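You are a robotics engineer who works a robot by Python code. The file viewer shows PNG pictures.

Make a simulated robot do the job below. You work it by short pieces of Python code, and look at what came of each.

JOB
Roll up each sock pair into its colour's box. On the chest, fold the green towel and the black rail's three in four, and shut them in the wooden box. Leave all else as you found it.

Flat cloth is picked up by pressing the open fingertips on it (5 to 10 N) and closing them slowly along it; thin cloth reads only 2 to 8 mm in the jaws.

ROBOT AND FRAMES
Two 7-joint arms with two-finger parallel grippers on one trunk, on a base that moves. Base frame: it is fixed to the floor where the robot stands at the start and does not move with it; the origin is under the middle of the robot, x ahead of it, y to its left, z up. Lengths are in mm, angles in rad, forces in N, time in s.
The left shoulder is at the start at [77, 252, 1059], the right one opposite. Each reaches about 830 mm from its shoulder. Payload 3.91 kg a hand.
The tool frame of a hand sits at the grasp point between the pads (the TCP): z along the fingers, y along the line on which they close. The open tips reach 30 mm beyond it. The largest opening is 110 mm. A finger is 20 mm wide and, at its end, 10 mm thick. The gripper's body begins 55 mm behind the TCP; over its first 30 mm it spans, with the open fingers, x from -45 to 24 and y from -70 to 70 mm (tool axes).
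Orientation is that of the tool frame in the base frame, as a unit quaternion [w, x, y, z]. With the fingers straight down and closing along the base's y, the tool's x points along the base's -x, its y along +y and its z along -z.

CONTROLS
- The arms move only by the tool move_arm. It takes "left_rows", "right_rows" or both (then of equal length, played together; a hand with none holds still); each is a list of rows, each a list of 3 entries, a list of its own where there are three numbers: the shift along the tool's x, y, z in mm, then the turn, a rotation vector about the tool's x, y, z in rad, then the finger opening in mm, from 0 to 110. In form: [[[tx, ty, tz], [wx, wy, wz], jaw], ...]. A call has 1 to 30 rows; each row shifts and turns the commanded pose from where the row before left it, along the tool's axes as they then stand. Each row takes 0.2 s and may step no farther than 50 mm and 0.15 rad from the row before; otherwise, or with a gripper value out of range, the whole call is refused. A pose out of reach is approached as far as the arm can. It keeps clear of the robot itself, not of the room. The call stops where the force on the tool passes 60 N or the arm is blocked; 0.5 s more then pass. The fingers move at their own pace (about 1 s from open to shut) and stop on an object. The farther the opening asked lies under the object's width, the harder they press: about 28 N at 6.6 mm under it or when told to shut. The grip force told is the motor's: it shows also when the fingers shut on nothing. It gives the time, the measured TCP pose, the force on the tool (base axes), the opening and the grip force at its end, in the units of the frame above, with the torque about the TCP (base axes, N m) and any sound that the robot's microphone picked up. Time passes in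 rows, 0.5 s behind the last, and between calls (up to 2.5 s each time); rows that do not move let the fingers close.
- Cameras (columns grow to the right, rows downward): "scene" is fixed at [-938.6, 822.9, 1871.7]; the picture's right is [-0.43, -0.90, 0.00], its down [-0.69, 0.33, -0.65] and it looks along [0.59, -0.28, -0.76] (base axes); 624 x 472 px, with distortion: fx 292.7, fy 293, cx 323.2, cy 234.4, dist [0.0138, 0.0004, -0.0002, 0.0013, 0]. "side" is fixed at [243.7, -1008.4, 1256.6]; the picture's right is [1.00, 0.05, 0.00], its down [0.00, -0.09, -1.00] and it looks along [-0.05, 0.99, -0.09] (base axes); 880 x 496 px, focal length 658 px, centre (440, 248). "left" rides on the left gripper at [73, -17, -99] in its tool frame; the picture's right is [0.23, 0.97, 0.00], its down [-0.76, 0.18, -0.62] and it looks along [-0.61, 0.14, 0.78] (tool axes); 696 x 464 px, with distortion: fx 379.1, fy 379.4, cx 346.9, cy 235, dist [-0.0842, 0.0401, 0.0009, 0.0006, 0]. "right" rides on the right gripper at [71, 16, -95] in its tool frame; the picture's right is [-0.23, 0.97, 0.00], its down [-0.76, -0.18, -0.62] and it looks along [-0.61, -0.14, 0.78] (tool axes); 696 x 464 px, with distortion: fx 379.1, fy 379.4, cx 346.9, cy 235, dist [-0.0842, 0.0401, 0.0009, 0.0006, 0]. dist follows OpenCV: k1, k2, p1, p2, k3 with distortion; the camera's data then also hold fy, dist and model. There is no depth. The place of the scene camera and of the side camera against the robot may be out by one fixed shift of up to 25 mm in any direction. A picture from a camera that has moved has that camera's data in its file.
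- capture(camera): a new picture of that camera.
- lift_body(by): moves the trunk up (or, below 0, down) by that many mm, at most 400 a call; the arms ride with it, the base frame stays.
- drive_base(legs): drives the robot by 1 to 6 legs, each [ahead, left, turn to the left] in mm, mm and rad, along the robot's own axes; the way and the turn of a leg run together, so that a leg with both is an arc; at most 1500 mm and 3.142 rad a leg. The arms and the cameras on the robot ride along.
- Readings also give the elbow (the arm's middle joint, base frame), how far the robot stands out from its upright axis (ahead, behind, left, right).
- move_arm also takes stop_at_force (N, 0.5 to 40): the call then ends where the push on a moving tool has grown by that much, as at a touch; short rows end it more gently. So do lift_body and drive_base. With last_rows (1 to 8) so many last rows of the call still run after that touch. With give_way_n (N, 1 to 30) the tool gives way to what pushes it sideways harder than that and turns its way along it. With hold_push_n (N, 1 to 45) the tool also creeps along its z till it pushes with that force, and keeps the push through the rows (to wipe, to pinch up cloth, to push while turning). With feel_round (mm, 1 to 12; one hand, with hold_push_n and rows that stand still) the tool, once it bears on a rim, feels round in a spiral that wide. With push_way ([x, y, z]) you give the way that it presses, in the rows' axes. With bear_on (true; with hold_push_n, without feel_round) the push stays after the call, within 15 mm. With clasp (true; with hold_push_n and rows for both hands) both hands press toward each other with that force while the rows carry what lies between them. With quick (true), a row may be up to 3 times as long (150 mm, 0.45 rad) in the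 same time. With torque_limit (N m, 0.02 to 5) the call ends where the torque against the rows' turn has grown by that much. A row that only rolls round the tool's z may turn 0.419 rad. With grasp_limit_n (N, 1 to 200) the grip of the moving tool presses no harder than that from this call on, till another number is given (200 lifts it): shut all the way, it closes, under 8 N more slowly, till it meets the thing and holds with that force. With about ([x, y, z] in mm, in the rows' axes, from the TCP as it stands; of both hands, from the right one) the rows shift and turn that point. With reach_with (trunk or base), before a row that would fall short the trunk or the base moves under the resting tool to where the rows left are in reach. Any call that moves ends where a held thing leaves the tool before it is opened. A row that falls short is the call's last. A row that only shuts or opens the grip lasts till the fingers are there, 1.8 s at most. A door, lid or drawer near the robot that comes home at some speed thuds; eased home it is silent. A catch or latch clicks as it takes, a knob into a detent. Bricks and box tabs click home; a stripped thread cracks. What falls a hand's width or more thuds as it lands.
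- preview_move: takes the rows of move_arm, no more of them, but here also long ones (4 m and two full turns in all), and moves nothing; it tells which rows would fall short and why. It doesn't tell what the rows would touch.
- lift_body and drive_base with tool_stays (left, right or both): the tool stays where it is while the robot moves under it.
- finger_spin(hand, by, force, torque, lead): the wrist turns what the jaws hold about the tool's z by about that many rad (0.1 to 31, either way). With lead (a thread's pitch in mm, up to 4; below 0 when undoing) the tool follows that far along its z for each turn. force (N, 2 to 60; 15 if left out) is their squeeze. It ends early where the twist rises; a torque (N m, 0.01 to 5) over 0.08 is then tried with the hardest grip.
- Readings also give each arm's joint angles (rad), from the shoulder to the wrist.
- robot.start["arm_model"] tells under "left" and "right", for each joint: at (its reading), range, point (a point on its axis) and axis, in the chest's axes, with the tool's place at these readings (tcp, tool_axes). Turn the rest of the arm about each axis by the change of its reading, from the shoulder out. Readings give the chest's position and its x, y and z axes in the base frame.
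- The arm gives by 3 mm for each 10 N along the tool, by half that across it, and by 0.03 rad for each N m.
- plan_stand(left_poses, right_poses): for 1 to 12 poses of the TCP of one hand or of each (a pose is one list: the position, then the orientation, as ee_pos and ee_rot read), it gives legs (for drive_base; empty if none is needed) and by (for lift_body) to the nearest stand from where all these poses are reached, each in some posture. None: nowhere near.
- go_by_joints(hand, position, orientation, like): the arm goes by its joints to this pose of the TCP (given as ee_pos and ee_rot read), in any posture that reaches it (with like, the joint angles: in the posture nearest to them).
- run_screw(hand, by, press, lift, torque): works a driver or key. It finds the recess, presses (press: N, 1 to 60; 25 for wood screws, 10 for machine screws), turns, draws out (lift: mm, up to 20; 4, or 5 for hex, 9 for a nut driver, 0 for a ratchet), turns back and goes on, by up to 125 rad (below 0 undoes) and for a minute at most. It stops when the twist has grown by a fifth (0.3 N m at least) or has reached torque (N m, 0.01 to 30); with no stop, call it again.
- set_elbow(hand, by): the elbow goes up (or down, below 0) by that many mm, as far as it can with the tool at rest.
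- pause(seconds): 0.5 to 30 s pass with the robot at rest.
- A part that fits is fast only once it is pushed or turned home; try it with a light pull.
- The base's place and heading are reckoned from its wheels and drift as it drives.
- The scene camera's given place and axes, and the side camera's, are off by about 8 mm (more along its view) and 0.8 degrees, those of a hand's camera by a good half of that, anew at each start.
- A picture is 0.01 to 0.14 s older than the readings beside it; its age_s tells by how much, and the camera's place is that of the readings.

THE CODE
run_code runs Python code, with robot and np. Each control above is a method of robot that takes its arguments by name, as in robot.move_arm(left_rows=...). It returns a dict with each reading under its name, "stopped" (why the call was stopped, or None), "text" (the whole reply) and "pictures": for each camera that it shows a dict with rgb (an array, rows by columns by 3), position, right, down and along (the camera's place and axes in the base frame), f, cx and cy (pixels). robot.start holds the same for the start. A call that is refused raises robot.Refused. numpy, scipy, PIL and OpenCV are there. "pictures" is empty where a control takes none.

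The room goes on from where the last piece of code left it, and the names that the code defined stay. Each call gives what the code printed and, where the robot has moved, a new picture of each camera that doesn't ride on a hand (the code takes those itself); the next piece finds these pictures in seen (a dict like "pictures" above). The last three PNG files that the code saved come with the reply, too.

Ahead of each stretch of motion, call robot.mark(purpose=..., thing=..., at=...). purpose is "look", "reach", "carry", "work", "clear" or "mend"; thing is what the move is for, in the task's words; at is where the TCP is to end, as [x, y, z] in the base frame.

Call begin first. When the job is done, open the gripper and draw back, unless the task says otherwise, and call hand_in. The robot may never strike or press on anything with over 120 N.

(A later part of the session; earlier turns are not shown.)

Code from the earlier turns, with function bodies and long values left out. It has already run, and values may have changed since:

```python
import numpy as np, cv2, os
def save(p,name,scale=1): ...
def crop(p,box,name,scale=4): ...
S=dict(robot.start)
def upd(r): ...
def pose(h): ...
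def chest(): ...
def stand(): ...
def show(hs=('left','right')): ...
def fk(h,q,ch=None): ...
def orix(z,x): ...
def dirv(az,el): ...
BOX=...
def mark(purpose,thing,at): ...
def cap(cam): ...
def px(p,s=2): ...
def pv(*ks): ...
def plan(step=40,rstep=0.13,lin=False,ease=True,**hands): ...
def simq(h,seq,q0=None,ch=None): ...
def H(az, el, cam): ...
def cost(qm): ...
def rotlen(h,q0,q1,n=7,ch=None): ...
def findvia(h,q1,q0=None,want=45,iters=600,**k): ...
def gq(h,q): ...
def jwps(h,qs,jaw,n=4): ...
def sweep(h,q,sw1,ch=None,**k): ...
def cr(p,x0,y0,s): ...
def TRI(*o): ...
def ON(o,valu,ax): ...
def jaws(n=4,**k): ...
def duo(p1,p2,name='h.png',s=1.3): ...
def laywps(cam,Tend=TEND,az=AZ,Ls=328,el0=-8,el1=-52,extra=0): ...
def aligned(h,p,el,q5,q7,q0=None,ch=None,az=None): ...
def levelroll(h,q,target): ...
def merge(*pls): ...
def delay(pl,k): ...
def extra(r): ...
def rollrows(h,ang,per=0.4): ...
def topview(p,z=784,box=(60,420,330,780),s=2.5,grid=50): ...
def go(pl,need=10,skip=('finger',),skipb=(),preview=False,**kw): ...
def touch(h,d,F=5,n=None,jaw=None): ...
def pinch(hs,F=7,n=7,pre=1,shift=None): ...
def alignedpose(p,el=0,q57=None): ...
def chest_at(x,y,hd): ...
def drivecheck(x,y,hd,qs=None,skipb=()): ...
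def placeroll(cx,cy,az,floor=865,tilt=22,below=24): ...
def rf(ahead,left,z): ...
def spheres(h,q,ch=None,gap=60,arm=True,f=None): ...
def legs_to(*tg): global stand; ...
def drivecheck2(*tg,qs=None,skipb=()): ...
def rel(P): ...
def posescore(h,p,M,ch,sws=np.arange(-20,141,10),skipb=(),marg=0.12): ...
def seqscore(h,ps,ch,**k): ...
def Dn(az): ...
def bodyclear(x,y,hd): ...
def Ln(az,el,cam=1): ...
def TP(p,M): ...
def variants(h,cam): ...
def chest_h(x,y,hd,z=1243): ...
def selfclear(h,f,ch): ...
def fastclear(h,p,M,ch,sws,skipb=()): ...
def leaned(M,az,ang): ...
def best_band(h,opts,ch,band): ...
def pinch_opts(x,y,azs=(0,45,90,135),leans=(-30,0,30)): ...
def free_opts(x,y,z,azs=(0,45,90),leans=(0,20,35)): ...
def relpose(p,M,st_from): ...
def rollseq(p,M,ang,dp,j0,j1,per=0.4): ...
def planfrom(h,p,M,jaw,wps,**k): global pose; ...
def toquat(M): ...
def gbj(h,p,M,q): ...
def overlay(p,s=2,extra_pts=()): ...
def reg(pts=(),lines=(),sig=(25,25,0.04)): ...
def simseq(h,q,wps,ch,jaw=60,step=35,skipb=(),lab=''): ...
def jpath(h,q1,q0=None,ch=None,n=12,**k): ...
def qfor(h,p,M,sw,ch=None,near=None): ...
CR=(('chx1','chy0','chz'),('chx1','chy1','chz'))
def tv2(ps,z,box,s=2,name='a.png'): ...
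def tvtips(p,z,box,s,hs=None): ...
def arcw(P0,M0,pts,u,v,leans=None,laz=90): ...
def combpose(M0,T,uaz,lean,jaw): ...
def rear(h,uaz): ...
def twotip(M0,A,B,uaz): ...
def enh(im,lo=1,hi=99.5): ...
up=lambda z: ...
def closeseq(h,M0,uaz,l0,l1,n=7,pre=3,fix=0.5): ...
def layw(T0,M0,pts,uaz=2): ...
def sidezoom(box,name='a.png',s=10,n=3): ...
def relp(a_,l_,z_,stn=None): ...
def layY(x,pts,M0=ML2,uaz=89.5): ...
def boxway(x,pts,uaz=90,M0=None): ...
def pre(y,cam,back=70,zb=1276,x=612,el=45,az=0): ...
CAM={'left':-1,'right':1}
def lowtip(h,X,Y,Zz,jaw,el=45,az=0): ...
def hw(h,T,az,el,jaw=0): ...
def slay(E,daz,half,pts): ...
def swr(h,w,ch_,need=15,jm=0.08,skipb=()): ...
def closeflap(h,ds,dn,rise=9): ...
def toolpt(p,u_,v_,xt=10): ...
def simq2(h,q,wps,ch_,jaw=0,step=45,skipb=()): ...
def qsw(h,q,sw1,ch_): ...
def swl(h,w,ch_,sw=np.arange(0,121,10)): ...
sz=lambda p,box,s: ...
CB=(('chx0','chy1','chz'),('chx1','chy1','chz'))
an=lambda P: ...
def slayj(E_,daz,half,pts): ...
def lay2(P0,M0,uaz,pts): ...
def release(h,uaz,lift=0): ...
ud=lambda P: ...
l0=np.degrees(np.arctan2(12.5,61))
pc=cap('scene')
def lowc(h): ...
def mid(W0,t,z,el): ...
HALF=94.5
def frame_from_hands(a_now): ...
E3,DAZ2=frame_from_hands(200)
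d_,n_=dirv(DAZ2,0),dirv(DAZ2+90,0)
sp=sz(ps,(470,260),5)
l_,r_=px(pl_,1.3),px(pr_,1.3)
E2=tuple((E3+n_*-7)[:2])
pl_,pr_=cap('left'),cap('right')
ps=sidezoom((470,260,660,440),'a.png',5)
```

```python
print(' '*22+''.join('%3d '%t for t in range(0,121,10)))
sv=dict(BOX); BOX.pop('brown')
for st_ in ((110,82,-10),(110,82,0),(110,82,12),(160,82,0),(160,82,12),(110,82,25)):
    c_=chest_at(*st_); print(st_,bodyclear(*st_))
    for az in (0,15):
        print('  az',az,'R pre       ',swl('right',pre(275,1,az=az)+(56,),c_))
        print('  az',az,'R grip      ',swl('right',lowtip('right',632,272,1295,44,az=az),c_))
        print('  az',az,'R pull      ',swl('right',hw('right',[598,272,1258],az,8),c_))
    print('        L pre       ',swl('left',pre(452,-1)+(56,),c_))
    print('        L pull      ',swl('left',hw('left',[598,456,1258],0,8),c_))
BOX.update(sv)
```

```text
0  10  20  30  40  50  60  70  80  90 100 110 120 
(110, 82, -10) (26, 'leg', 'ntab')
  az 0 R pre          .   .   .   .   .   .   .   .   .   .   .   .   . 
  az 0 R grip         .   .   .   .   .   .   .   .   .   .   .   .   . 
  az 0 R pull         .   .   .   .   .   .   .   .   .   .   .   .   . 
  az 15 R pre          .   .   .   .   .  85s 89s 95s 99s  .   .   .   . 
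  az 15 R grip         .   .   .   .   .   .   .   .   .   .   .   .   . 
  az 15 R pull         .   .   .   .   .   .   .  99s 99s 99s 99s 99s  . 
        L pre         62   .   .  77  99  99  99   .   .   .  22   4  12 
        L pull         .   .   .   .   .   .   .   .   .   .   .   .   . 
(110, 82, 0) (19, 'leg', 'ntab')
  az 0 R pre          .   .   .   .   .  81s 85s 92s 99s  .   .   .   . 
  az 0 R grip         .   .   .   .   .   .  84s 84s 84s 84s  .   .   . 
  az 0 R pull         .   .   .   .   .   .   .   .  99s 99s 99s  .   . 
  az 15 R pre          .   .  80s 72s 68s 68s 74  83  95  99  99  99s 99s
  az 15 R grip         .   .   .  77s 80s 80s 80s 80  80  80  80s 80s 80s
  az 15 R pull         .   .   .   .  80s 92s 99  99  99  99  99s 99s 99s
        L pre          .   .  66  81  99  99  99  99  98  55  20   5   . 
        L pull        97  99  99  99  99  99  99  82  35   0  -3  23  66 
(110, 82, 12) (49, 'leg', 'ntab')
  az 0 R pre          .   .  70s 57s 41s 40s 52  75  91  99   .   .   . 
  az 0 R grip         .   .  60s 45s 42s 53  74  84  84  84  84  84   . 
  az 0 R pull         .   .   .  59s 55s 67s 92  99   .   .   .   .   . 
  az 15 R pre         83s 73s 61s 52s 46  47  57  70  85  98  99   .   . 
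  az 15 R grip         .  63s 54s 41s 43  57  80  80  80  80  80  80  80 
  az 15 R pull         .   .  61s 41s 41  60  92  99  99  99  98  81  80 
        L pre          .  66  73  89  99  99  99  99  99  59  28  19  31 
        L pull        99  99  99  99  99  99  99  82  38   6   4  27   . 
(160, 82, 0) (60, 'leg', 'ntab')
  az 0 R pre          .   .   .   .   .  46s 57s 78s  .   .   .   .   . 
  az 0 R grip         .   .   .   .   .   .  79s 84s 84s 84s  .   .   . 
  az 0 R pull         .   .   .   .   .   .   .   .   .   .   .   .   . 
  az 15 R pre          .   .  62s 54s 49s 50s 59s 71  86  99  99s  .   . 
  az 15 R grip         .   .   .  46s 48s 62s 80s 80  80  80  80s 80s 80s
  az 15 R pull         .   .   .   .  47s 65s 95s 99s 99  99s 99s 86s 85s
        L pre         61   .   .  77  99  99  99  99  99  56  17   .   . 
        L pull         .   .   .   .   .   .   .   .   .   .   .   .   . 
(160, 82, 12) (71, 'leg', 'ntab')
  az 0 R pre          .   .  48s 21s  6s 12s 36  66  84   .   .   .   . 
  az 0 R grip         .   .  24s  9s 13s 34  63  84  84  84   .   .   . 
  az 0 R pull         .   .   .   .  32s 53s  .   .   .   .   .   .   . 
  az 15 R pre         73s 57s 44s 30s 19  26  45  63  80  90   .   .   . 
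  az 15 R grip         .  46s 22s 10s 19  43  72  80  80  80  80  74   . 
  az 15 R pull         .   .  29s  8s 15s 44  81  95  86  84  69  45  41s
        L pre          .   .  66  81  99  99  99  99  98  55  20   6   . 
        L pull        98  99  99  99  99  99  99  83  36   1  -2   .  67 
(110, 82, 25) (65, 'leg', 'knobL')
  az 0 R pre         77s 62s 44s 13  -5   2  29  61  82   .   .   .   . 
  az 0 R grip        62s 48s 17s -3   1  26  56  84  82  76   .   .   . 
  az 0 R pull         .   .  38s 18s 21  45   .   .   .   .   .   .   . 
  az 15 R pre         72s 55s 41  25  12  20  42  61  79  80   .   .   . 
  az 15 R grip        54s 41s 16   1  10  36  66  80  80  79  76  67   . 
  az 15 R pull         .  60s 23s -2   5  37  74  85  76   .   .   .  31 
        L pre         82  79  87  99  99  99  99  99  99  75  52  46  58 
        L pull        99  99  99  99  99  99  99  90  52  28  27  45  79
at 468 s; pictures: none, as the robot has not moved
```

```python
l_,r_=px(pl_,1.3),px(pr_,1.3)
cs=[ON(l_(408,47),787,2),ON(l_(638,82),793,2),ON(r_(1422-905,77),787,2),ON(r_(1187-905,86),793,2)]
print([an(c) for c in cs],an(ON(l_(430,53),795,2)),an(ON(r_(1412-905,93),793,2))); Cn=np.mean(cs,0); print(Cn,an(Cn))
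ax=(cs[0]+cs[1]-cs[2]-cs[3])/2; AZ=np.degrees(np.arctan2(ax[1],ax[0])); print(AZ,np.linalg.norm(ax))
M0=Dn(AZ+90); UAZ=AZ-180; uu=dirv(UAZ,0); vv_=dirv(UAZ+90,0); Cp=Cn+uu*11
hd=np.degrees(stand()[2]); S_b=(112,80,12)
wL=[(np.array([268,512,905.]),orix(dirv(60,-75),dirv(185,0)),62),(np.r_[Cp[:2],868],M0,70)]
q=simseq('left',S['left_joint angles'],wL,chest(),50,lab='hover')
q=simseq('left',q,[(np.r_[Cp[:2],820],M0,70)],chest(),70,lab='down')
P0=Cn-uu*100-vv_*25
q=simseq('left',q,lay2(P0,M0,UAZ,[(112,835,0),(130,885,3),(165,908,8)]),chest(),0,lab='lift')
q=simseq('left',q,lay2(P0,M0,UAZ,[(145,884,20),(100,858,30),(55,828,35),(15,805,36),(-10,798,36)]),chest(),0,lab='lay')
qg=simseq('left',q,[(np.r_[(P0-uu*20)[:2],822],leaned(M0,UAZ,5),0)],chest(),0,lab='regrip')
def mirway(x,pts): return boxway(x,pts,uaz=-90,M0=Dn(180))
LAYM=[(-30,1035,14),(20,1003,20),(55,960,22),(88,912,20),(126,892,18)]
for B3 in (S_b,(120,30,3),(120,-10,0)):
    cB=chest_at(*B3); st0=mirway(575,[(-25,1095,8)])[0]; pc_,Mc_=relpose(st0[0],st0[1],B3); print(B3,pc_)
    q1=simseq('left',qg,[(np.r_[(P0-uu*10)[:2],950],M0,0),(pc_,Mc_,0)],chest(),0,lab='carry')
    print(drivecheck2(B3,qs={'left':q1}))
    q2=simseq('left',q1,mirway(584,LAYM),cB,0,lab='lay')
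```

```text
[array([  5.9, 112.4, 787. ]), array([157.7, 109.5, 793. ]), array([   3.3, -127.1,  787. ]), array([ 156. , -132.8,  793. ])] [ 11.3 112.9 795. ] [   5.6 -122.7  793. ]
[348.8 526.5 790. ] [ 80.7  -9.5 790. ]
139.52403208376722 240.91346678158226
    hover left 14 clear ((116, 'body', 'scale'), 0) self 28 short [] jm 0.14 minq4 1.07 sw [56, 35, 21] [1.0, -0.1, -0.6, 1.1, 0.4, -1.8, 0.5]
    down left 2 clear ((94, 'body', 'chest'), 1) self 25 short [] jm 0.3 minq4 0.94 sw [21, 21, 21] [1.0, -0.1, -0.6, 0.9, 0.3, -1.6, 0.5]
    lift left 6 clear ((107, 'body', 'chest'), 0) self 21 short [] jm 0.06 minq4 1.05 sw [21, 19, 16] [1.0, -0.1, -0.5, 1.3, 0.4, -1.9, 0.6]
    lay left 8 clear ((21, 'body', 'jar'), 7) self 23 short [] jm 0.11 minq4 1.1 sw [14, 11, 14] [0.8, 0.2, -0.1, 1.1, 0.9, -1.7, 0.0]
    regrip left 6 clear ((25, 'body', 'jar'), 0) self 58 short [] jm 0.27 minq4 1.13 sw [15, 20, 23] [0.8, 0.2, -0.4, 1.3, 0.5, -1.7, 0.3]
(112, 80, 12) [ 496.3  266.7 1124.7]
    carry left 18 clear ((71, 'wrist', 'brown'), 17) self -6 short [] jm 0.0 minq4 0.97 sw [23, 52, 57] [1.6, -0.4, -1.0, 1.0, 1.2, -1.8, 1.1]
{'left': ((30, 'wrist', 'brown'), 0, 4), 'right': ((-16, 'body', 'wbF'), 0, 12)}
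-16
    lay left 9 clear ((35, 'cam', 'wbF'), 8) self -3 short [] jm 0.02 minq4 0.99 sw [56, 50, 53] [1.2, 0.1, -1.1, 1.3, 1.1, -1.5, 0.8]
(120, 30, 3) [ 413.8  356.5 1124.7]
    carry left 15 clear ((79, 'body', 'jar'), 0) self 33 short [] jm 0.0 minq4 1.3 sw [23, 50, 52] [1.5, -0.1, -1.0, 1.4, 1.2, -2.0, 1.2]
{'left': ((33, 'wrist', 'brail'), 0, 14), 'right': ((-16, 'body', 'wbF'), 0, 9)}
-16
    lay left 9 clear ((33, 'fore', 'wbF'), 8) self 35 short [] jm 0.08 minq4 1.41 sw [51, 48, 52] [1.1, 0.4, -0.9, 1.6, 1.1, -1.6, 0.9]
(120, -10, 0) [ 365.6  398.4 1124.7]
    carry left 13 clear ((79, 'body', 'jar'), 0) self 55 short [] jm 0.0 minq4 1.3 sw [23, 50, 53] [1.5, 0.1, -0.9, 1.6, 1.3, -2.0, 1.3]
{'left': ((33, 'wrist', 'brail'), 0, 15), 'right': ((-16, 'body', 'wbF'), 0, 8)}
-16
    lay left 9 clear ((35, 'cam', 'wbF'), 8) self 56 short [] jm 0.05 minq4 1.57 sw [52, 50, 56] [1.0, 0.6, -0.9, 1.7, 1.2, -1.6, 0.9]
at 468 s; pictures: none, as the robot has not moved
```

```python
B3=(120,10,2)
wR=[(relp(440,30,1010),H(hd+3,-52,1),56),(relp(405,-250,1085),H(hd+8,-42,1),56)]
wR=[wR[0],(relp(425,-90,1075),H(hd+6,-46,1),56),wR[1]]
wL3=[(np.array([240,505,902.]),orix(dirv(55,-68),dirv(168,0)),58),(np.array([295,515,900.]),orix(dirv(62,-81),dirv(198,0)),64),wL[-1]]
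qR=simseq('right',S['right_joint angles'],wR,chest(),50,lab='wait'); print(fk('right',qR)['E'])
q=simseq('left',S['left_joint angles'],wL3,chest(),50,lab='hover')
print(drivecheck2(B3,qs={'right':qR,'left':q1}))
```

```text
wait right 14 clear ((10, 'upper', 'lid'), 9) self 61 short [12, 13] jm 0.01 minq4 1.86 sw [80, 84, 89] [1.6, 1.2, -1.5, 2.5, 0.7, -1.3, -0.3]
[ 615.7 -168.3 1216.3]
    hover left 14 clear ((116, 'body', 'scale'), 0) self 29 short [] jm 0.14 minq4 1.07 sw [56, 35, 22] [1.0, -0.0, -0.6, 1.1, 0.4, -1.8, 0.5]
{'left': ((33, 'wrist', 'brail'), 0, 15), 'right': ((37, 'upper', 'prail'), 0, 6)}
33
at 468 s; pictures: none, as the robot has not moved
```

```python
wR=[(relp(455,10,975),H(hd+3,-55,1),56),(relp(430,-70,1065),H(hd+10,-50,1),56)]
qR=simseq('right',S['right_joint angles'],wR,chest(),50,lab='wait'); qR2=sweep('right',qR,64)
dz=fk('right',qR2)['E'][2]-fk('right',qR)['E'][2]
mark('reach','orange towel',np.r_[Cp[:2],868])
r=go(plan(step=35,left=wL,right=wR),need=15)
r=extra(upd(robot.set_elbow(hand='right',by=float(dz)))); show()
pl_=cap('left'); save(tvtips(pl_,790,(190,510,380,680),3),'t.png')
```

```text
wait right 8 clear ((31, 'upper', 'lid'), 7) self 67 short [] jm 0.27 minq4 1.84 sw [80, 83, 84] [1.6, 0.5, -1.5, 2.2, 0.8, -1.6, -0.1]
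  sweep 84 -> 64 ((31, 'upper', 'lid'), 84) [1.3, 0.47, -1.18, 2.24, 0.59, -1.8, -0.33] dz -92
left 14 rows, clear ((116, 'body', 'scale'), 0) short [] sw 21
right 14 rows, clear ((31, 'upper', 'lid'), 13) short [] sw 84
   >> ["left joints allow a turn about the tool's z of: [3.84, -1.92]", "right joints allow a turn about the tool's z of: [3.84, -3.84]", 'stops so far: 2']
   >> ['stops so far: 2']
t 472.4 stopped None stand [77. 47.] 51.9 chest [  80.2   46.  1243.5] trunk [-491.0, 23.0]
left [357.3 519.6 868.9] z [0.0, 0.0, -1.0] y [-0.76, 0.65, 0.0] gap 69.0 grip 0.1 F [-0.1  0.3 -0.2] 
   q [1.01, -0.06, -0.55, 1.07, 0.35, -1.78, 0.48] elbow [  77.2  394.3 1022.9]
right [ 397.6  342.3 1066.2] z [0.3, 0.56, -0.77] y [-0.37, -0.68, -0.64] gap 55.8 grip 0.0 F [ 0.  -0.4  0.3] 
   q [1.31, 0.47, -1.18, 2.24, 0.61, -1.8, -0.32] elbow [ 561.4   49.6 1106.1]
at 472 s; pictures: scene, side, t.png
```

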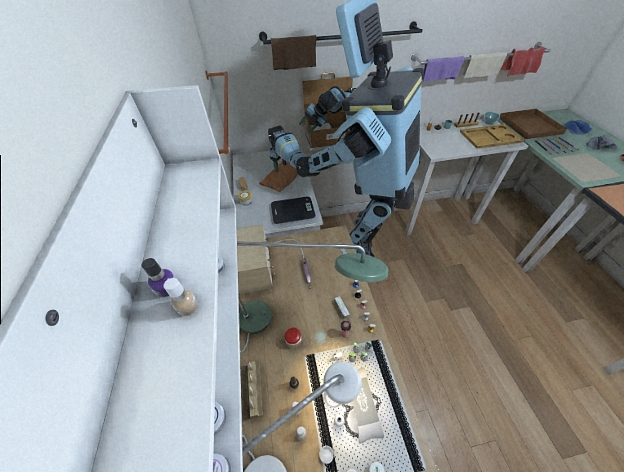

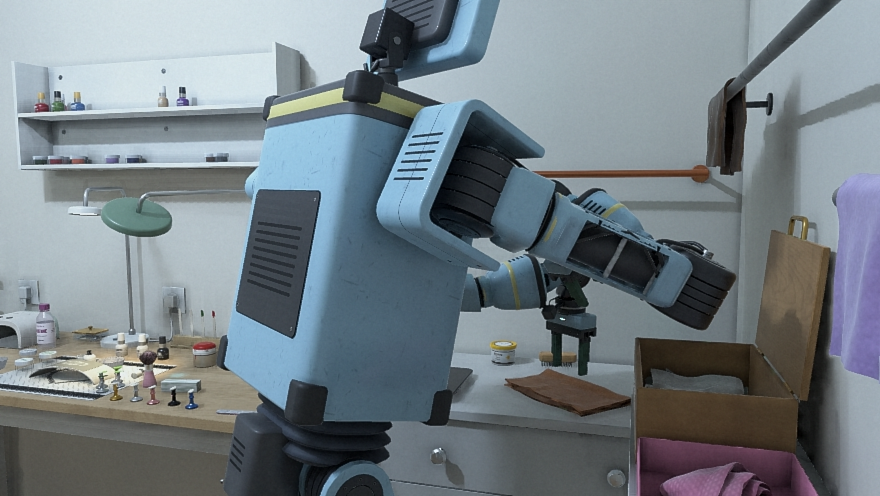

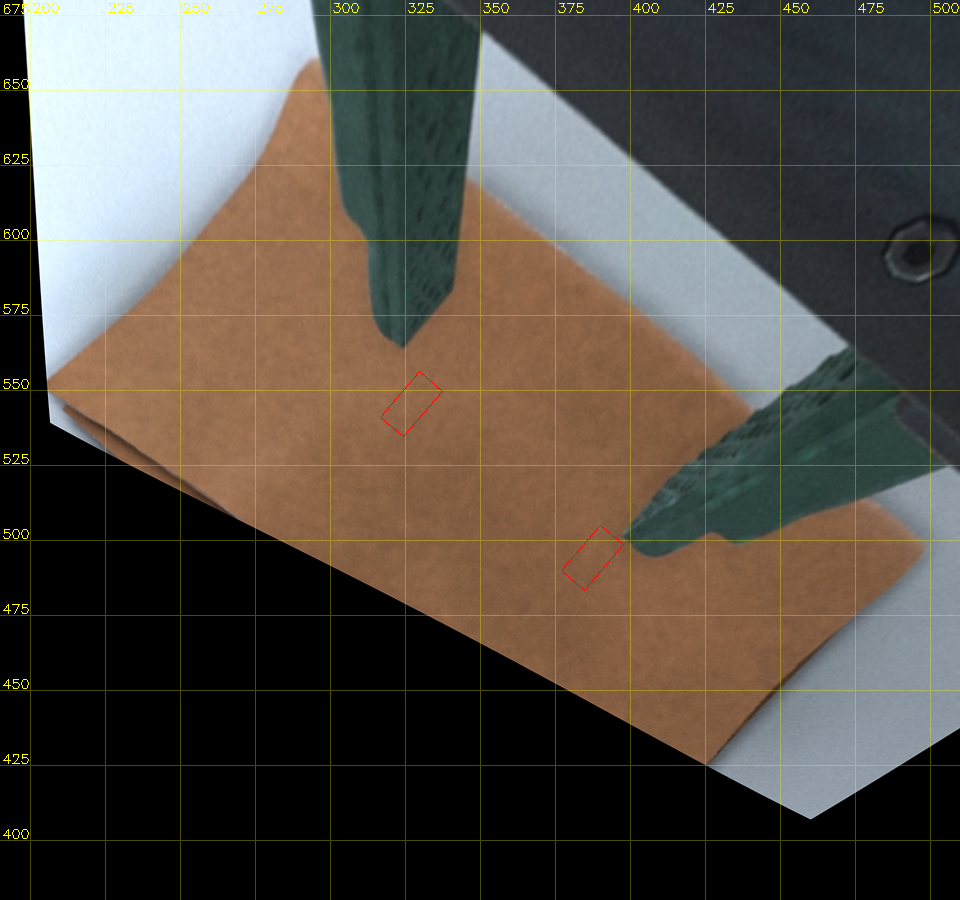

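```python
Cp=np.array([357.3,519.6,790])+uu*3.5-vv_*1.5
r=go(plan(step=20,left=[(np.r_[Cp[:2],826],M0,70)]))
mark('work','orange towel',np.r_[Cp[:2],930])
r=pinch(['left'],F=7,n=7,pre=3); show(['left'])
P0=Cn-uu*90-vv_*38
if S['left_finger_gap']>8:
    r=go(plan(step=22,left=lay2(P0,M0,UAZ,[(106,835,0),(128,885,3),(165,912,8)]))); show(['left'])
pl_=cap('left'); save(pl_,'h.png',1.3); ps=sidezoom((470,260,660,440),'a.png',5)
```

```text
left 4 rows, clear ((100, 'body', 'chest'), 3) short [] sw 21
   >> ["left joints allow a turn about the tool's z of: [3.665, -2.094]", 'stops so far: 2']
   >> ["left joints allow a turn about the tool's z of: [3.665, -2.094]", 'stops so far: 2']
t 476.9 stopped None stand [76. 47.] 51.9 chest [  79.9   45.6 1243.4] trunk [-491.0, 23.0]
left [360.5 515.6 818.5] z [0.0, 0.0, -1.0] y [-0.76, 0.65, -0.0] gap 8.6 grip 21.1 F [ 0.5 -0.8  7.2] 
   q [0.98, -0.08, -0.56, 0.92, 0.33, -1.62, 0.46] elbow [  80.6  385.  1017.9]
left 9 rows, clear ((100, 'body', 'chest'), 0) short [] sw 14
   >> ["left joints allow a turn about the tool's z of: [4.014, -0.873]", 'stops so far: 2']
   off left [-1.3  1.6 -3. ] 0.004
t 479.1 stopped None stand [76. 47.] 51.9 chest [  80.1   46.1 1243.4] trunk [-491.0, 23.0]
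left [376.7 453.2 938.7] z [0.11, -0.09, -0.99] y [-0.75, 0.65, -0.14] gap 8.6 grip 20.6 F [-0.1  0.2 -0.7] 
   q [0.96, -0.13, -0.49, 1.34, 0.39, -1.96, 0.59] elbow [  87.3  370.2 1013.9]
at 480 s; pictures: scene, side, h.png, a.png
```

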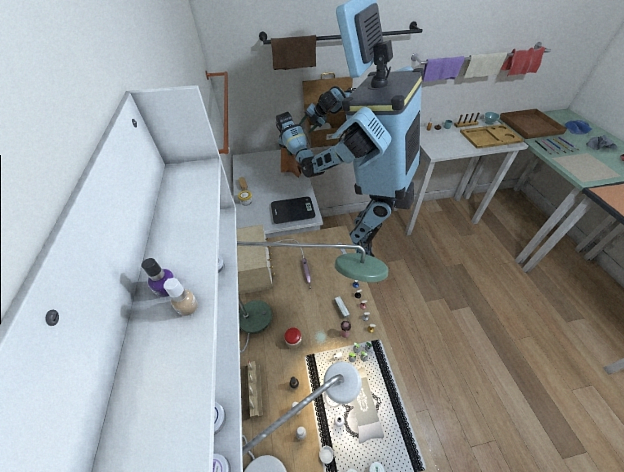

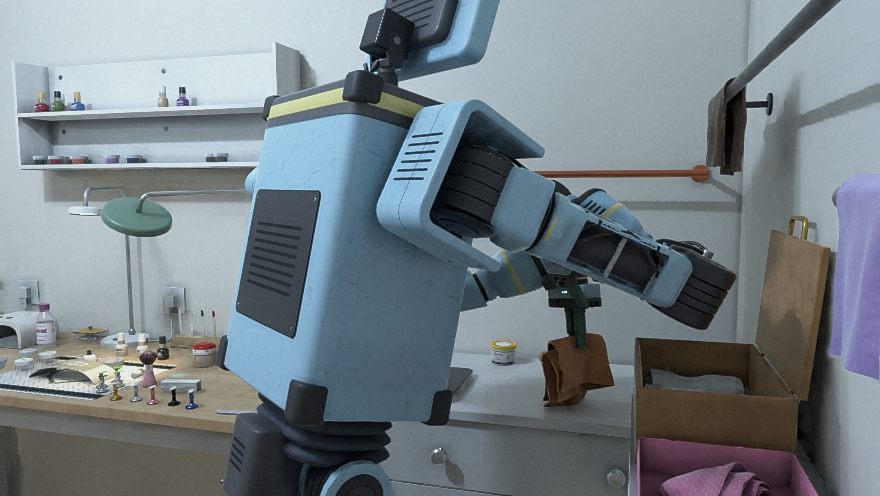

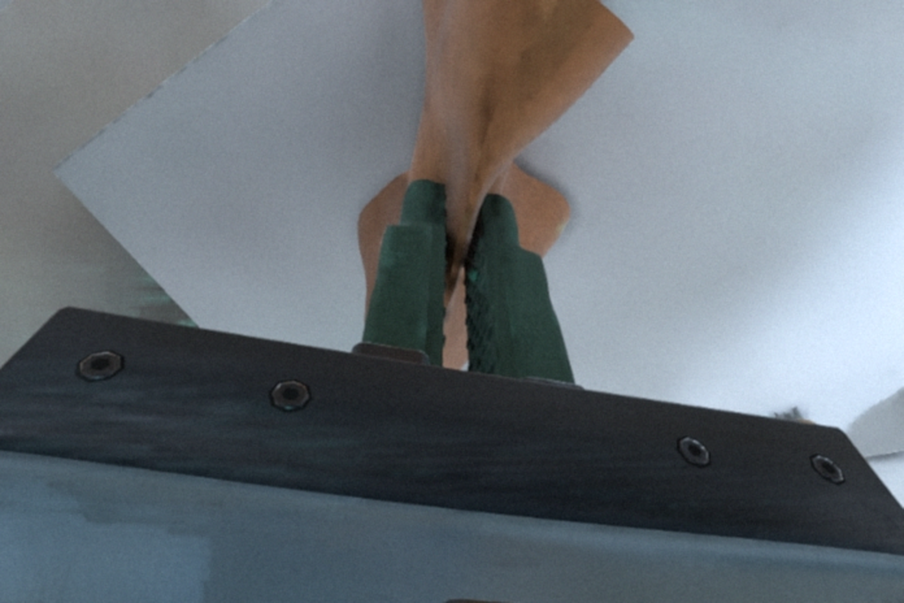

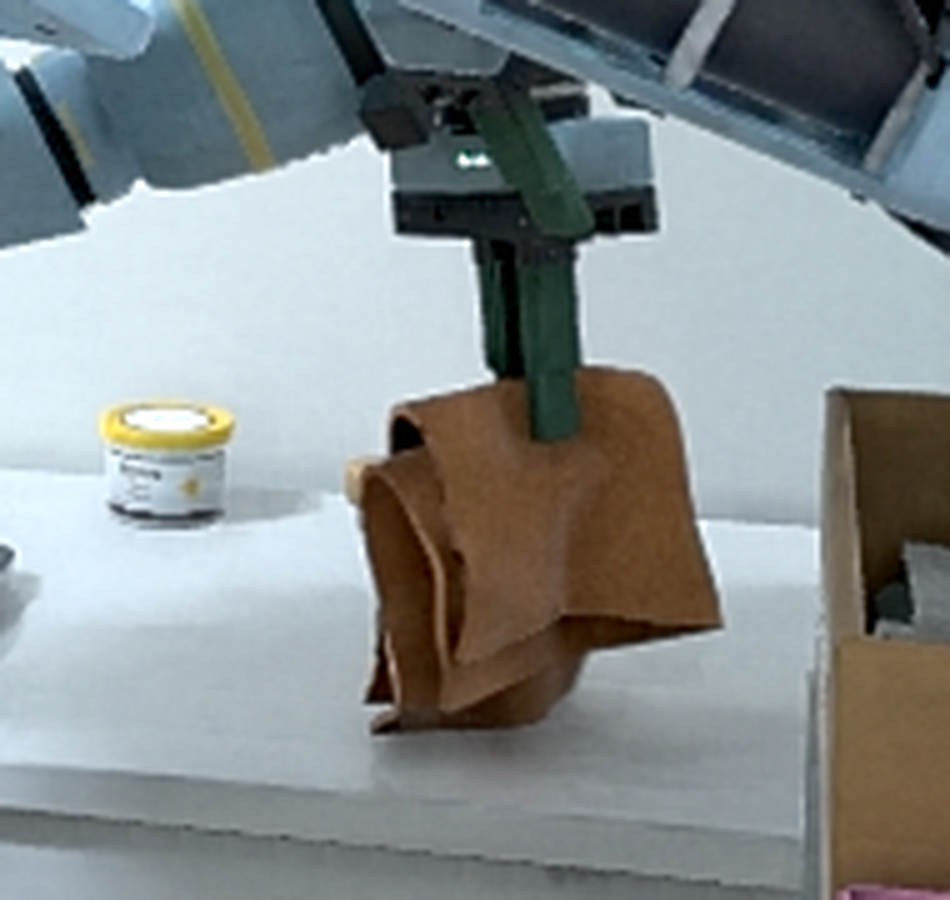

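```python
r=go(plan(step=20,left=lay2(P0,M0,UAZ,[(178,932,10),(165,912,18),(140,888,24),(100,862,30),(55,831,35),(12,806,36),(-12,798,36)])))
mark('clear','orange towel',release('left',UAZ)[-1][0])
r=go({'left':release('left',UAZ)}); show(['left'])
pl_=cap('left'); save(tvtips(pl_,797,(160,420,420,680),3),'t.png'); pr_=cap('right'); save(enh(pr_['rgb'][80:330,330:600]),'h.png',3.5); ps=sidezoom((480,355,590,415),'a.png',12,n=5)
```

```text
left 15 rows, clear ((36, 'body', 'jar'), 14) short [] sw 12
   >> ["left joints allow a turn about the tool's z of: [3.142, -3.491]", 'stops so far: 2']
left 5 rows, clear ((37, 'body', 'jar'), 0) short [] sw 21
   >> ["left joints allow a turn about the tool's z of: [3.142, -2.967]", 'stops so far: 2']
t 485.3 stopped None stand [76. 47.] 51.9 chest [  80.2   46.2 1243.3] trunk [-491.0, 23.0]
left [209.6 594.3 885.4] z [0.44, -0.38, -0.81] y [-0.62, 0.52, -0.59] gap 49.9 grip 0.1 F [ 0.1  0.1 -0.6] 
   q [0.78, 0.32, -0.14, 1.31, 1.0, -1.78, 0.17] elbow [-65.9 430.7 985. ]
at 485 s; pictures: scene, side, t.png, h.png, a.png
```

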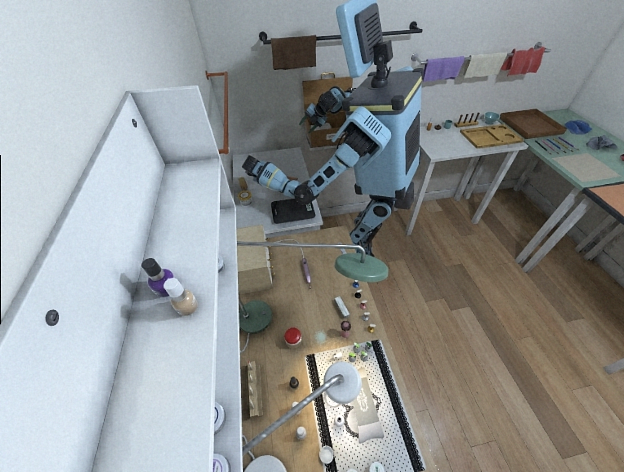

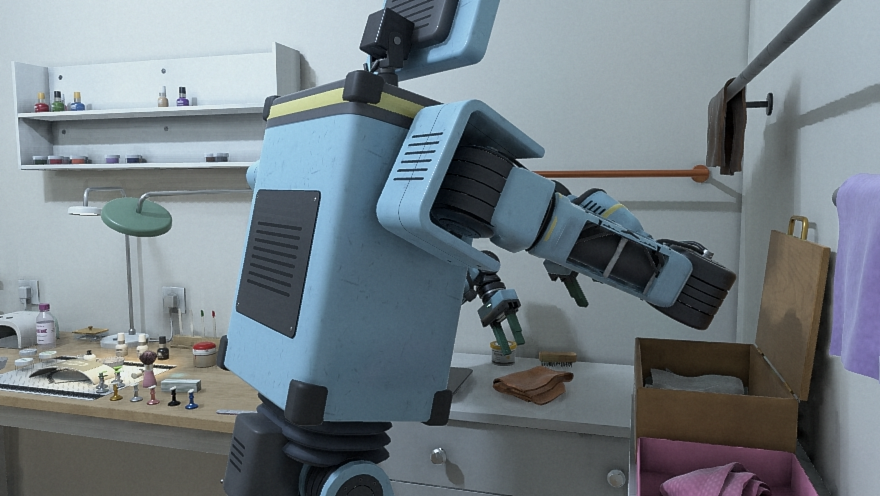

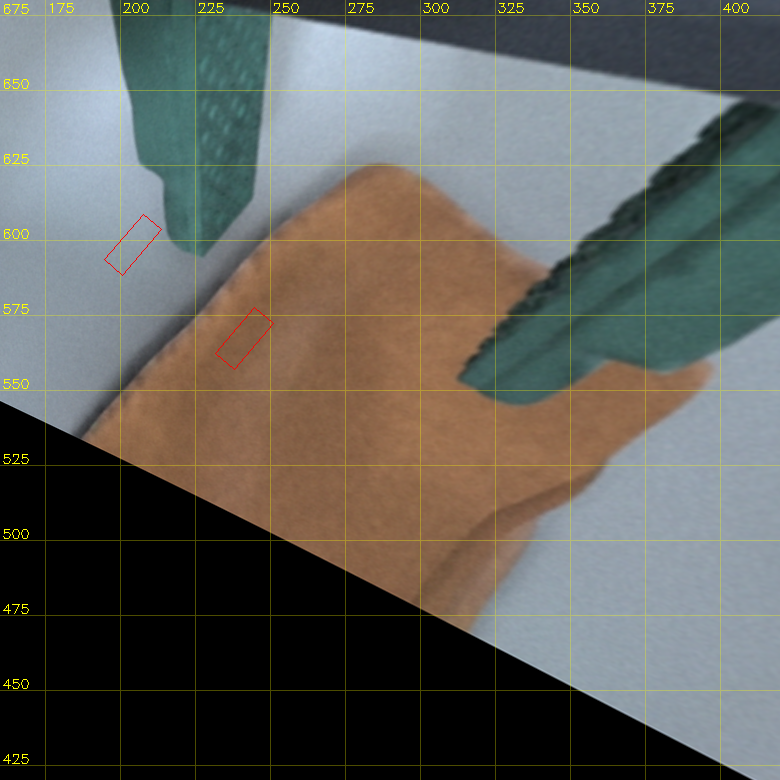

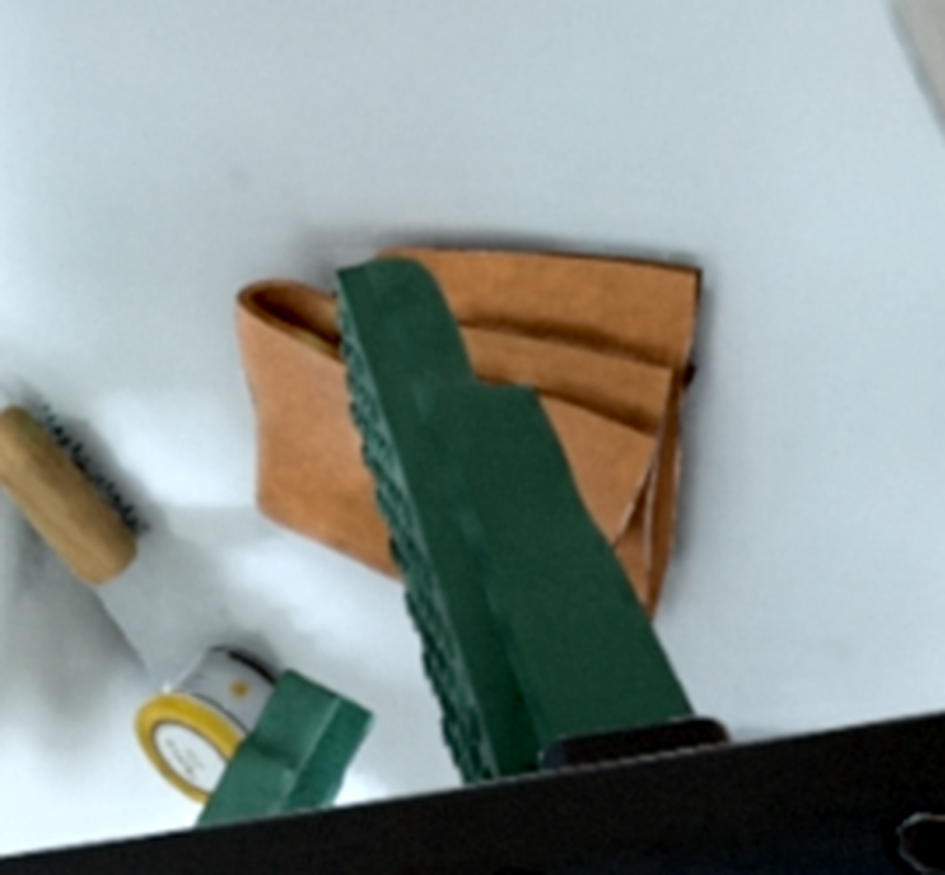

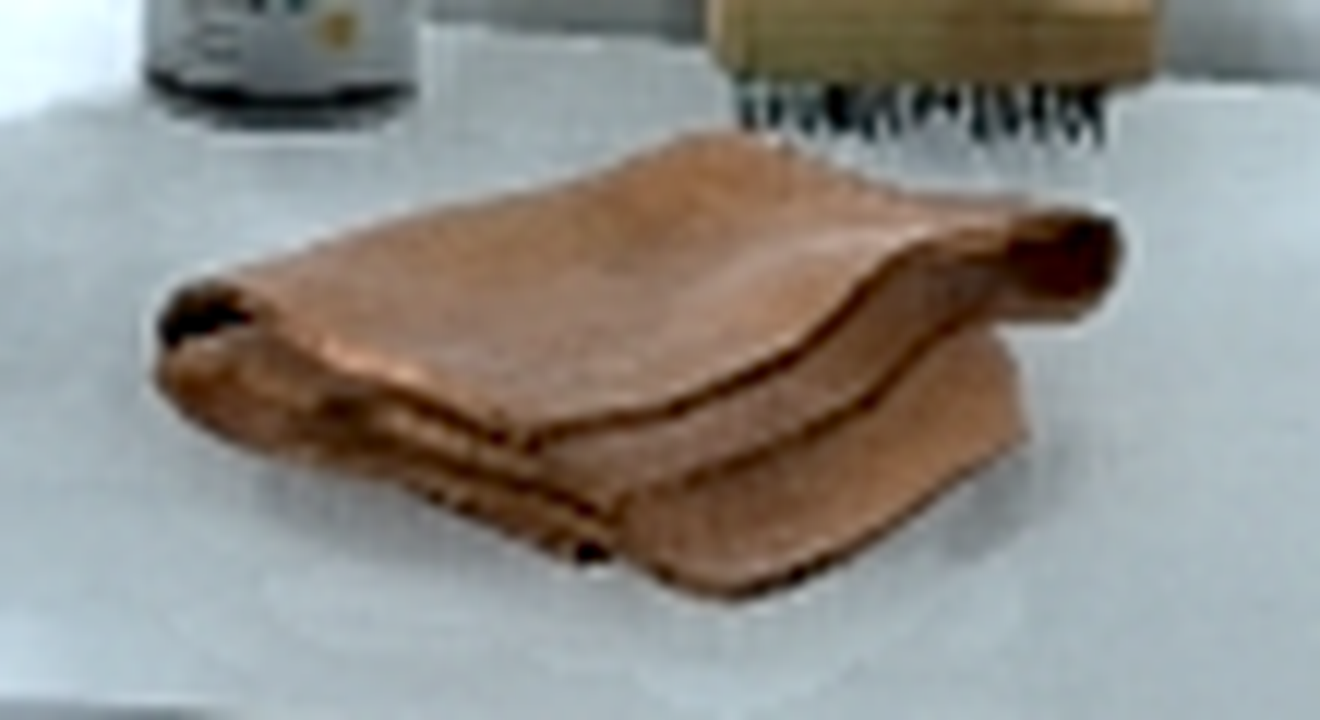

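```python
r_=sz(pr_,(330,80),3.5); sp=sz(ps,(480,355),12); l_=px(pl_,1.0)
for nm,a_,b_ in (('top',(657,435),(520,440)),('second',(672,368),(615,510)),('third',(700,270),(730,597)),('fourth',(692,372),(590,555)),('far top',(240,295),(1120,245)),('far third',(385,250),(1025,435)),('spine far',(258,510),(720,135))):
    t=TRI(r_(*a_),sp(*b_)); print(nm,ud(t[0]),t[1])
print('spine near end',ud(ON(sp(160,325),803,2)),ud(ON(sp(160,375),793,2)))
print([ud([x_,y_,797]) for x_,y_ in((187,533),(205,553),(228,575),(250,601),(280,624),(398,556),(362,525),(338,505),(315,470))])
save(enh(pl_['rgb']),'h.png',1.8)
```

```text
top [ 60.8 -65.8 800. ] [1.6 1.6]
second [ 81.5 -62.1 792.5] [0.7 0.7]
third [110.6 -60.  784.1] [1.3 1.3]
fourth [ 77.7 -65.9 784.4] [0.4 0.4]
far top [ 63.5  79.3 813.4] [0.3 0.3]
far third [ 82.7  37.8 788.6] [1.2 1.2]
spine far [-37.9  68.8 812.8] [0.2 0.2]
spine near end [-25.5 -82.7 803. ] [-26.3 -82.  793. ]
[array([-37.3, -62.1, 797. ]), array([-36.6, -35.2, 797. ]), array([-33.4,  -3.5, 797. ]), array([-33.5,  30.5, 797. ]), array([-25.6,  67.5, 797. ]), array([108.3,  92.4, 797. ]), array([101. ,  45.4, 797. ]), array([ 95.7,  14.6, 797. ]), array([100.9, -26.9, 797. ])]
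at 485 s; pictures: h.png
```

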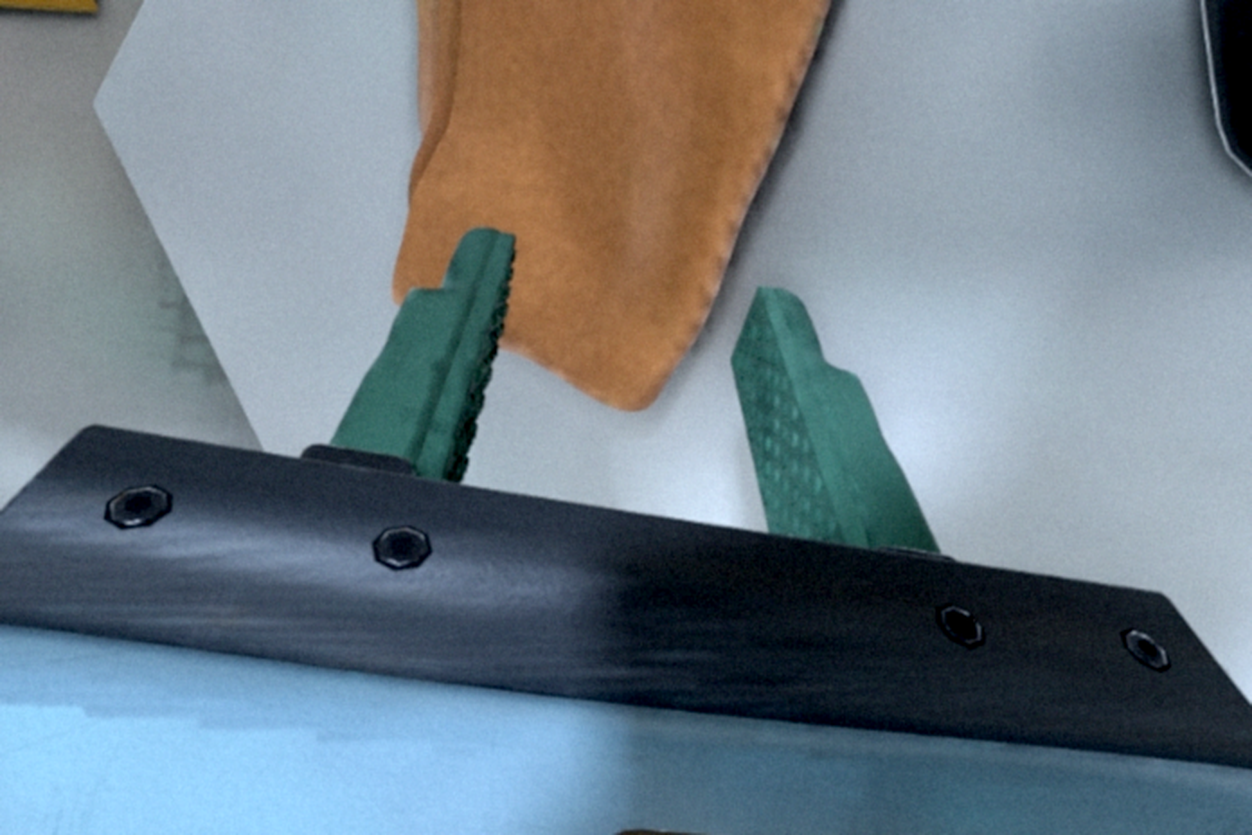

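```python
A_=np.r_[(P0+uu*-47+vv_*-8)[:2],784.5]; B_=np.r_[(P0+uu*14+vv_*-8)[:2],797]
w_=twotip(M0,A_,B_,UAZ); wg=[(w_[0]+[0,0,30],w_[1],w_[2]),(w_[0]+[0,0,2.5],w_[1],w_[2])]
mark('reach','folded orange towel',w_[0])
r=go(plan(step=18,left=wg))
r=go({'left':closeseq('left',M0,UAZ,l0,3,pre=3)},hold_push_n=7); show(['left'])
if S['left_finger_gap']>8:
    p_,M_=pose('left'); mark('carry','folded orange towel',[584,126,920])
    r=go(plan(step=24,left=[(p_+uu*12+[0,0,50],M0,0),(p_+uu*45-vv_*20+[0,0,150],leaned(M0,UAZ,3),0)])); show(['left'])
pl_=cap('left'); pr_=cap('right'); duo(pl_,pr_); ps=sidezoom((470,260,620,420),'a.png',6,n=2)
```

```text
left 6 rows, clear ((70, 'body', 'jar'), 5) short [] sw 27
   >> ["left joints allow a turn about the tool's z of: [3.665, -3.142]", 'stops so far: 2']
left 10 rows, clear ((69, 'body', 'jar'), 0) short [] sw 29
   >> ["left joints allow a turn about the tool's z of: [3.665, -2.967]", 'stops so far: 2']
   off left [ 2.3 -1.8 -5.5] 0.002
t 489.3 stopped None stand [76. 47.] 51.9 chest [  79.9   45.6 1243.4] trunk [-491.0, 23.0]
left [239.4 560.1 824. ] z [0.04, -0.03, -1.0] y [-0.76, 0.65, -0.05] gap 12.1 grip 26.3 F [ 0.2 -1.8  7.1] 
   q [0.8, 0.24, -0.51, 1.36, 0.52, -1.75, 0.4] elbow [-35.4 415.7 979.1]
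left 8 rows, clear ((96, 'body', 'jar'), 0) short [] sw 43
   >> ["left joints allow a turn about the tool's z of: [4.014, -2.094]", 'stops so far: 2']
   off left [-0.6 -0.7 -3.7] 0.009
t 491.3 stopped None stand [76. 47.] 51.9 chest [  80.5   46.7 1243. ] trunk [-492.0, 23.0]
left [260.1 514.9 970.3] z [0.03, -0.03, -1.0] y [-0.76, 0.65, -0.04] gap 11.3 grip 24.1 F [ 0.   0.2 -0.7] 
   q [1.04, 0.35, -0.72, 1.66, 0.86, -2.01, 0.79] elbow [ -25.9  472.4 1038. ]
at 493 s; pictures: scene, side, h.png, a.png
```

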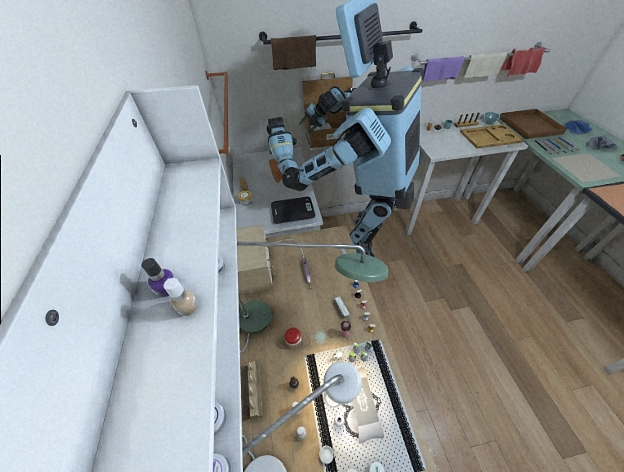

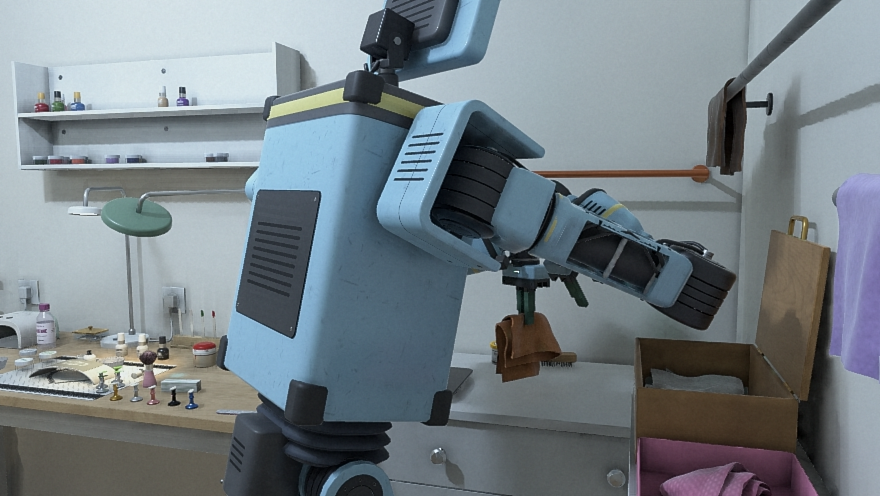

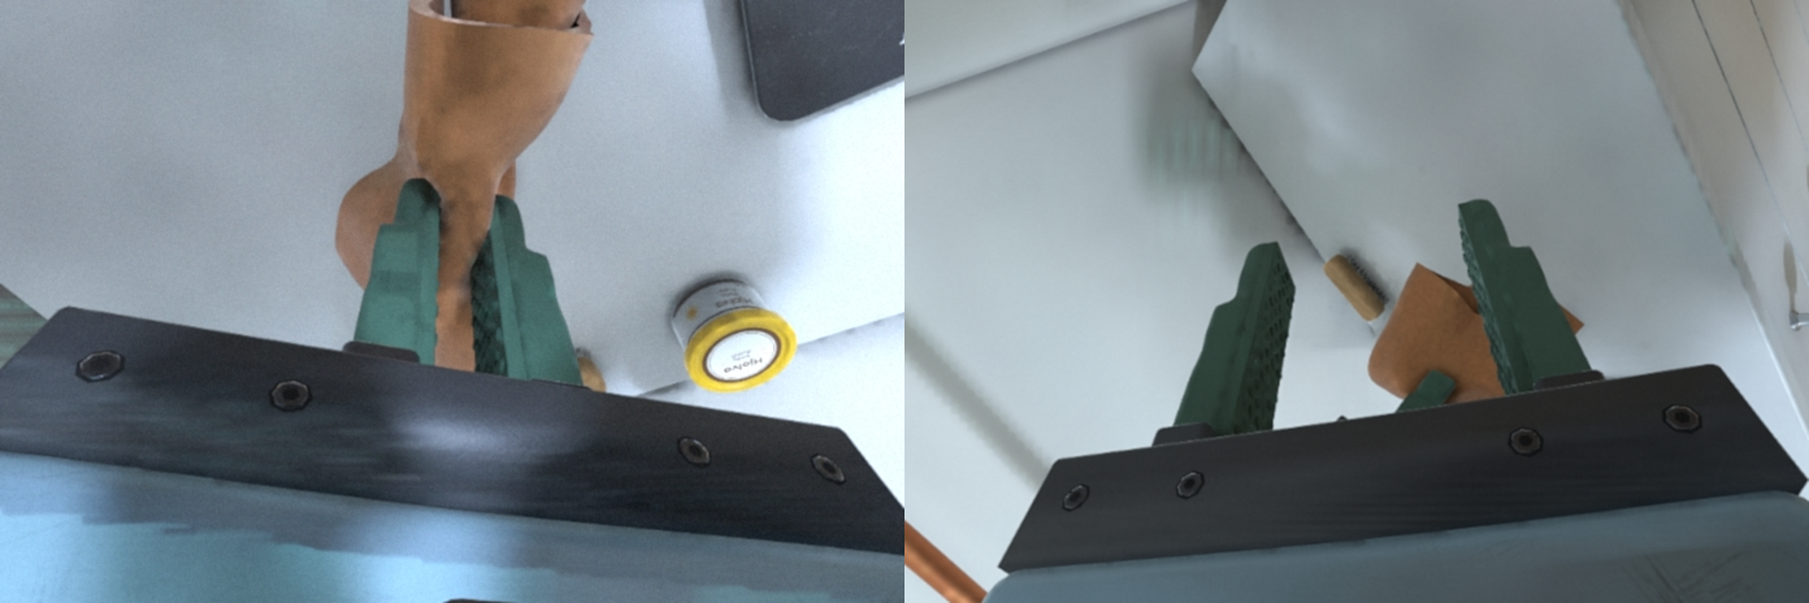

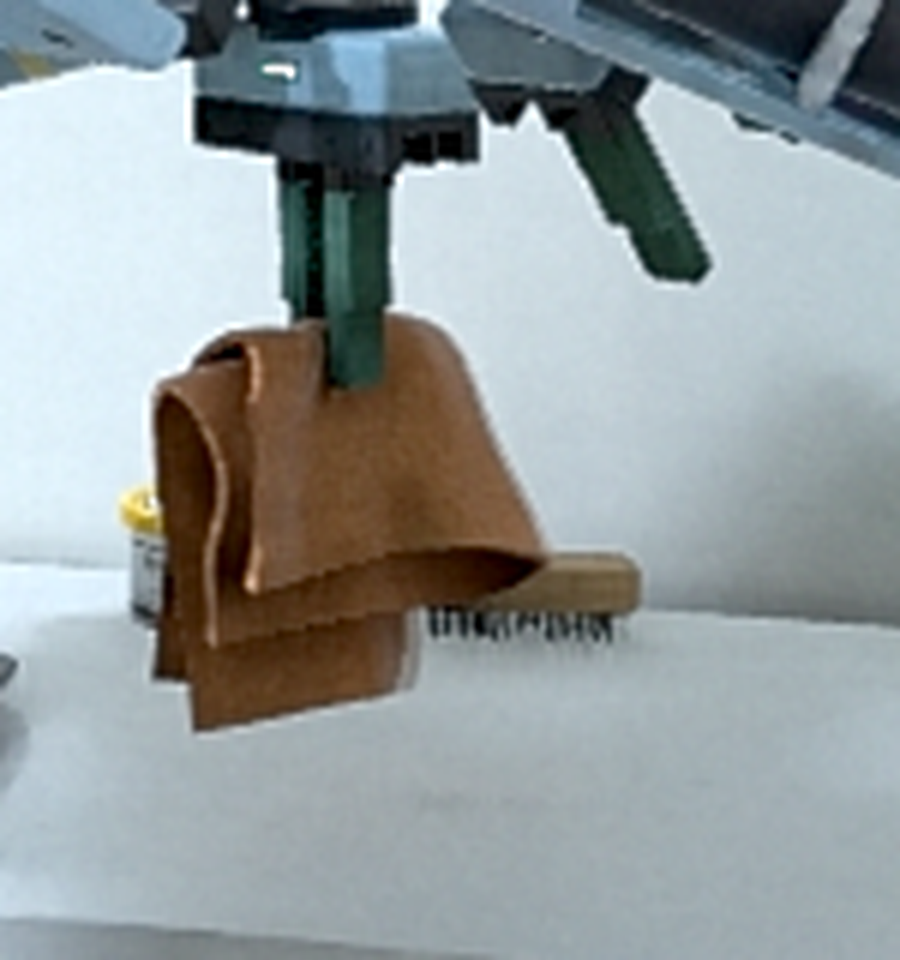

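```python
def hh(qL,qR,gL=10,gR=56,ch_=None):
    A=spheres('left',qL,ch_,gL); B=spheres('right',qR,ch_,gR)
    return min((round(np.linalg.norm(a[1]-b[1])-a[2]-b[2]),a[0],b[0]) for a in A for b in B)
def hhseq(pl,qL=None,qR=None,ch_=None):
    n=len(next(iter(pl.values()))); o={}
    for h,q0 in (('left',qL),('right',qR)):
        q0=np.array(S[h+'_joint angles']) if q0 is None else q0
        o[h]=[x[0] for x in simq(h,pl[h],q0,ch_)] if h in pl else [q0]*n
    return min((hh(a,b,ch_=ch_),i) for i,(a,b) in enumerate(zip(o['left'],o['right'])))
q0=np.array(S['left_joint angles'])
P1_=P0+vv_*5
WN=lay2(P1_,M0,UAZ,[(110,945,0),(175,932,-5),(170,910,-10),(120,897,-18),(70,862,-24),(22,826,-25),(-14,804,-25)])
for sw in (60,75,90):
    q=sweep('left',q0,sw,gap=10)
    q2=simseq('left',q,WN,chest(),0,lab='relay'); q2=simseq('left',q2,lay2(P1_,M0,UAZ,[(-14,803,0),(-12,799,32)]),chest(),0,lab='turn')
    f=fk('left',q); print(hhseq({'left':planfrom('left',f['p'],f['M'],0,WN,step=30)},qL=q))
pc=cap('scene'); crop(pc,(235,120,325,210),'c.png',9)
```

```text
no ik at 41.72737737898994
Traceback (most recent call last):
  File "code238", line 15, in <module>
    q=sweep('left',q0,sw,gap=10)
  File "code25", line 8, in sweep
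    print('  sweep',round(s0),'->',sw1,min(cl),np.round(q,2).tolist(),'dz',round(fk(h,q,ch)['E'][2]-f['E'][2])); return q
                                       ~~~^^^^
ValueError: min() iterable argument is empty
at 493 s; pictures: none, as the robot has not moved
```

```python
q2=simseq('left',q0,WN,chest(),0,lab='relay'); q3=simseq('left',q2,lay2(P1_,M0,UAZ,[(-14,803,0),(-12,799,32)]),chest(),0,lab='turn')
print(hhseq(plan(step=30,left=WN)))
print(' '*4+''.join('%3d '%t for t in range(0,121,10)))
for w in WN: print('    '+swl('left',w,chest()))
pc=cap('scene'); crop(pc,(235,120,325,210),'c.png',9)
```

```text
relay left 13 clear ((75, 'body', 'chest'), 12) self 28 short [] jm 0.0 minq4 1.13 sw [42, 47, 57] [1.1, 0.2, -1.1, 1.2, 0.6, -1.8, 0.7]
    turn left 9 clear ((37, 'body', 'jar'), 8) self 68 short [] jm 0.22 minq4 1.2 sw [56, 51, 46] [0.9, 0.5, -0.6, 1.2, 1.2, -1.4, 0.2]
((0, 'wrist2', 'finger'), 6)
      0  10  20  30  40  50  60  70  80  90 100 110 120 
      .   .   .   .   .  99  99  99  99  99  99  99  99 
      .   .   .   .  94  94  94  94  94  94  94  94  94 
      .   .   .   .  80  80  80  80  80  80  80  80  80 
      .   .   .   .   .   .  99  99  99  99  99  99  99 
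      .   .   .   .   .   .  99  99  99  99  99  99  99 
     97s 97  97  97  97  97  97  97  97  97  97  97  97 
     75s 75  75  75  75  75  75  75  75  75  75  75  75
at 494 s; pictures: c.png
```

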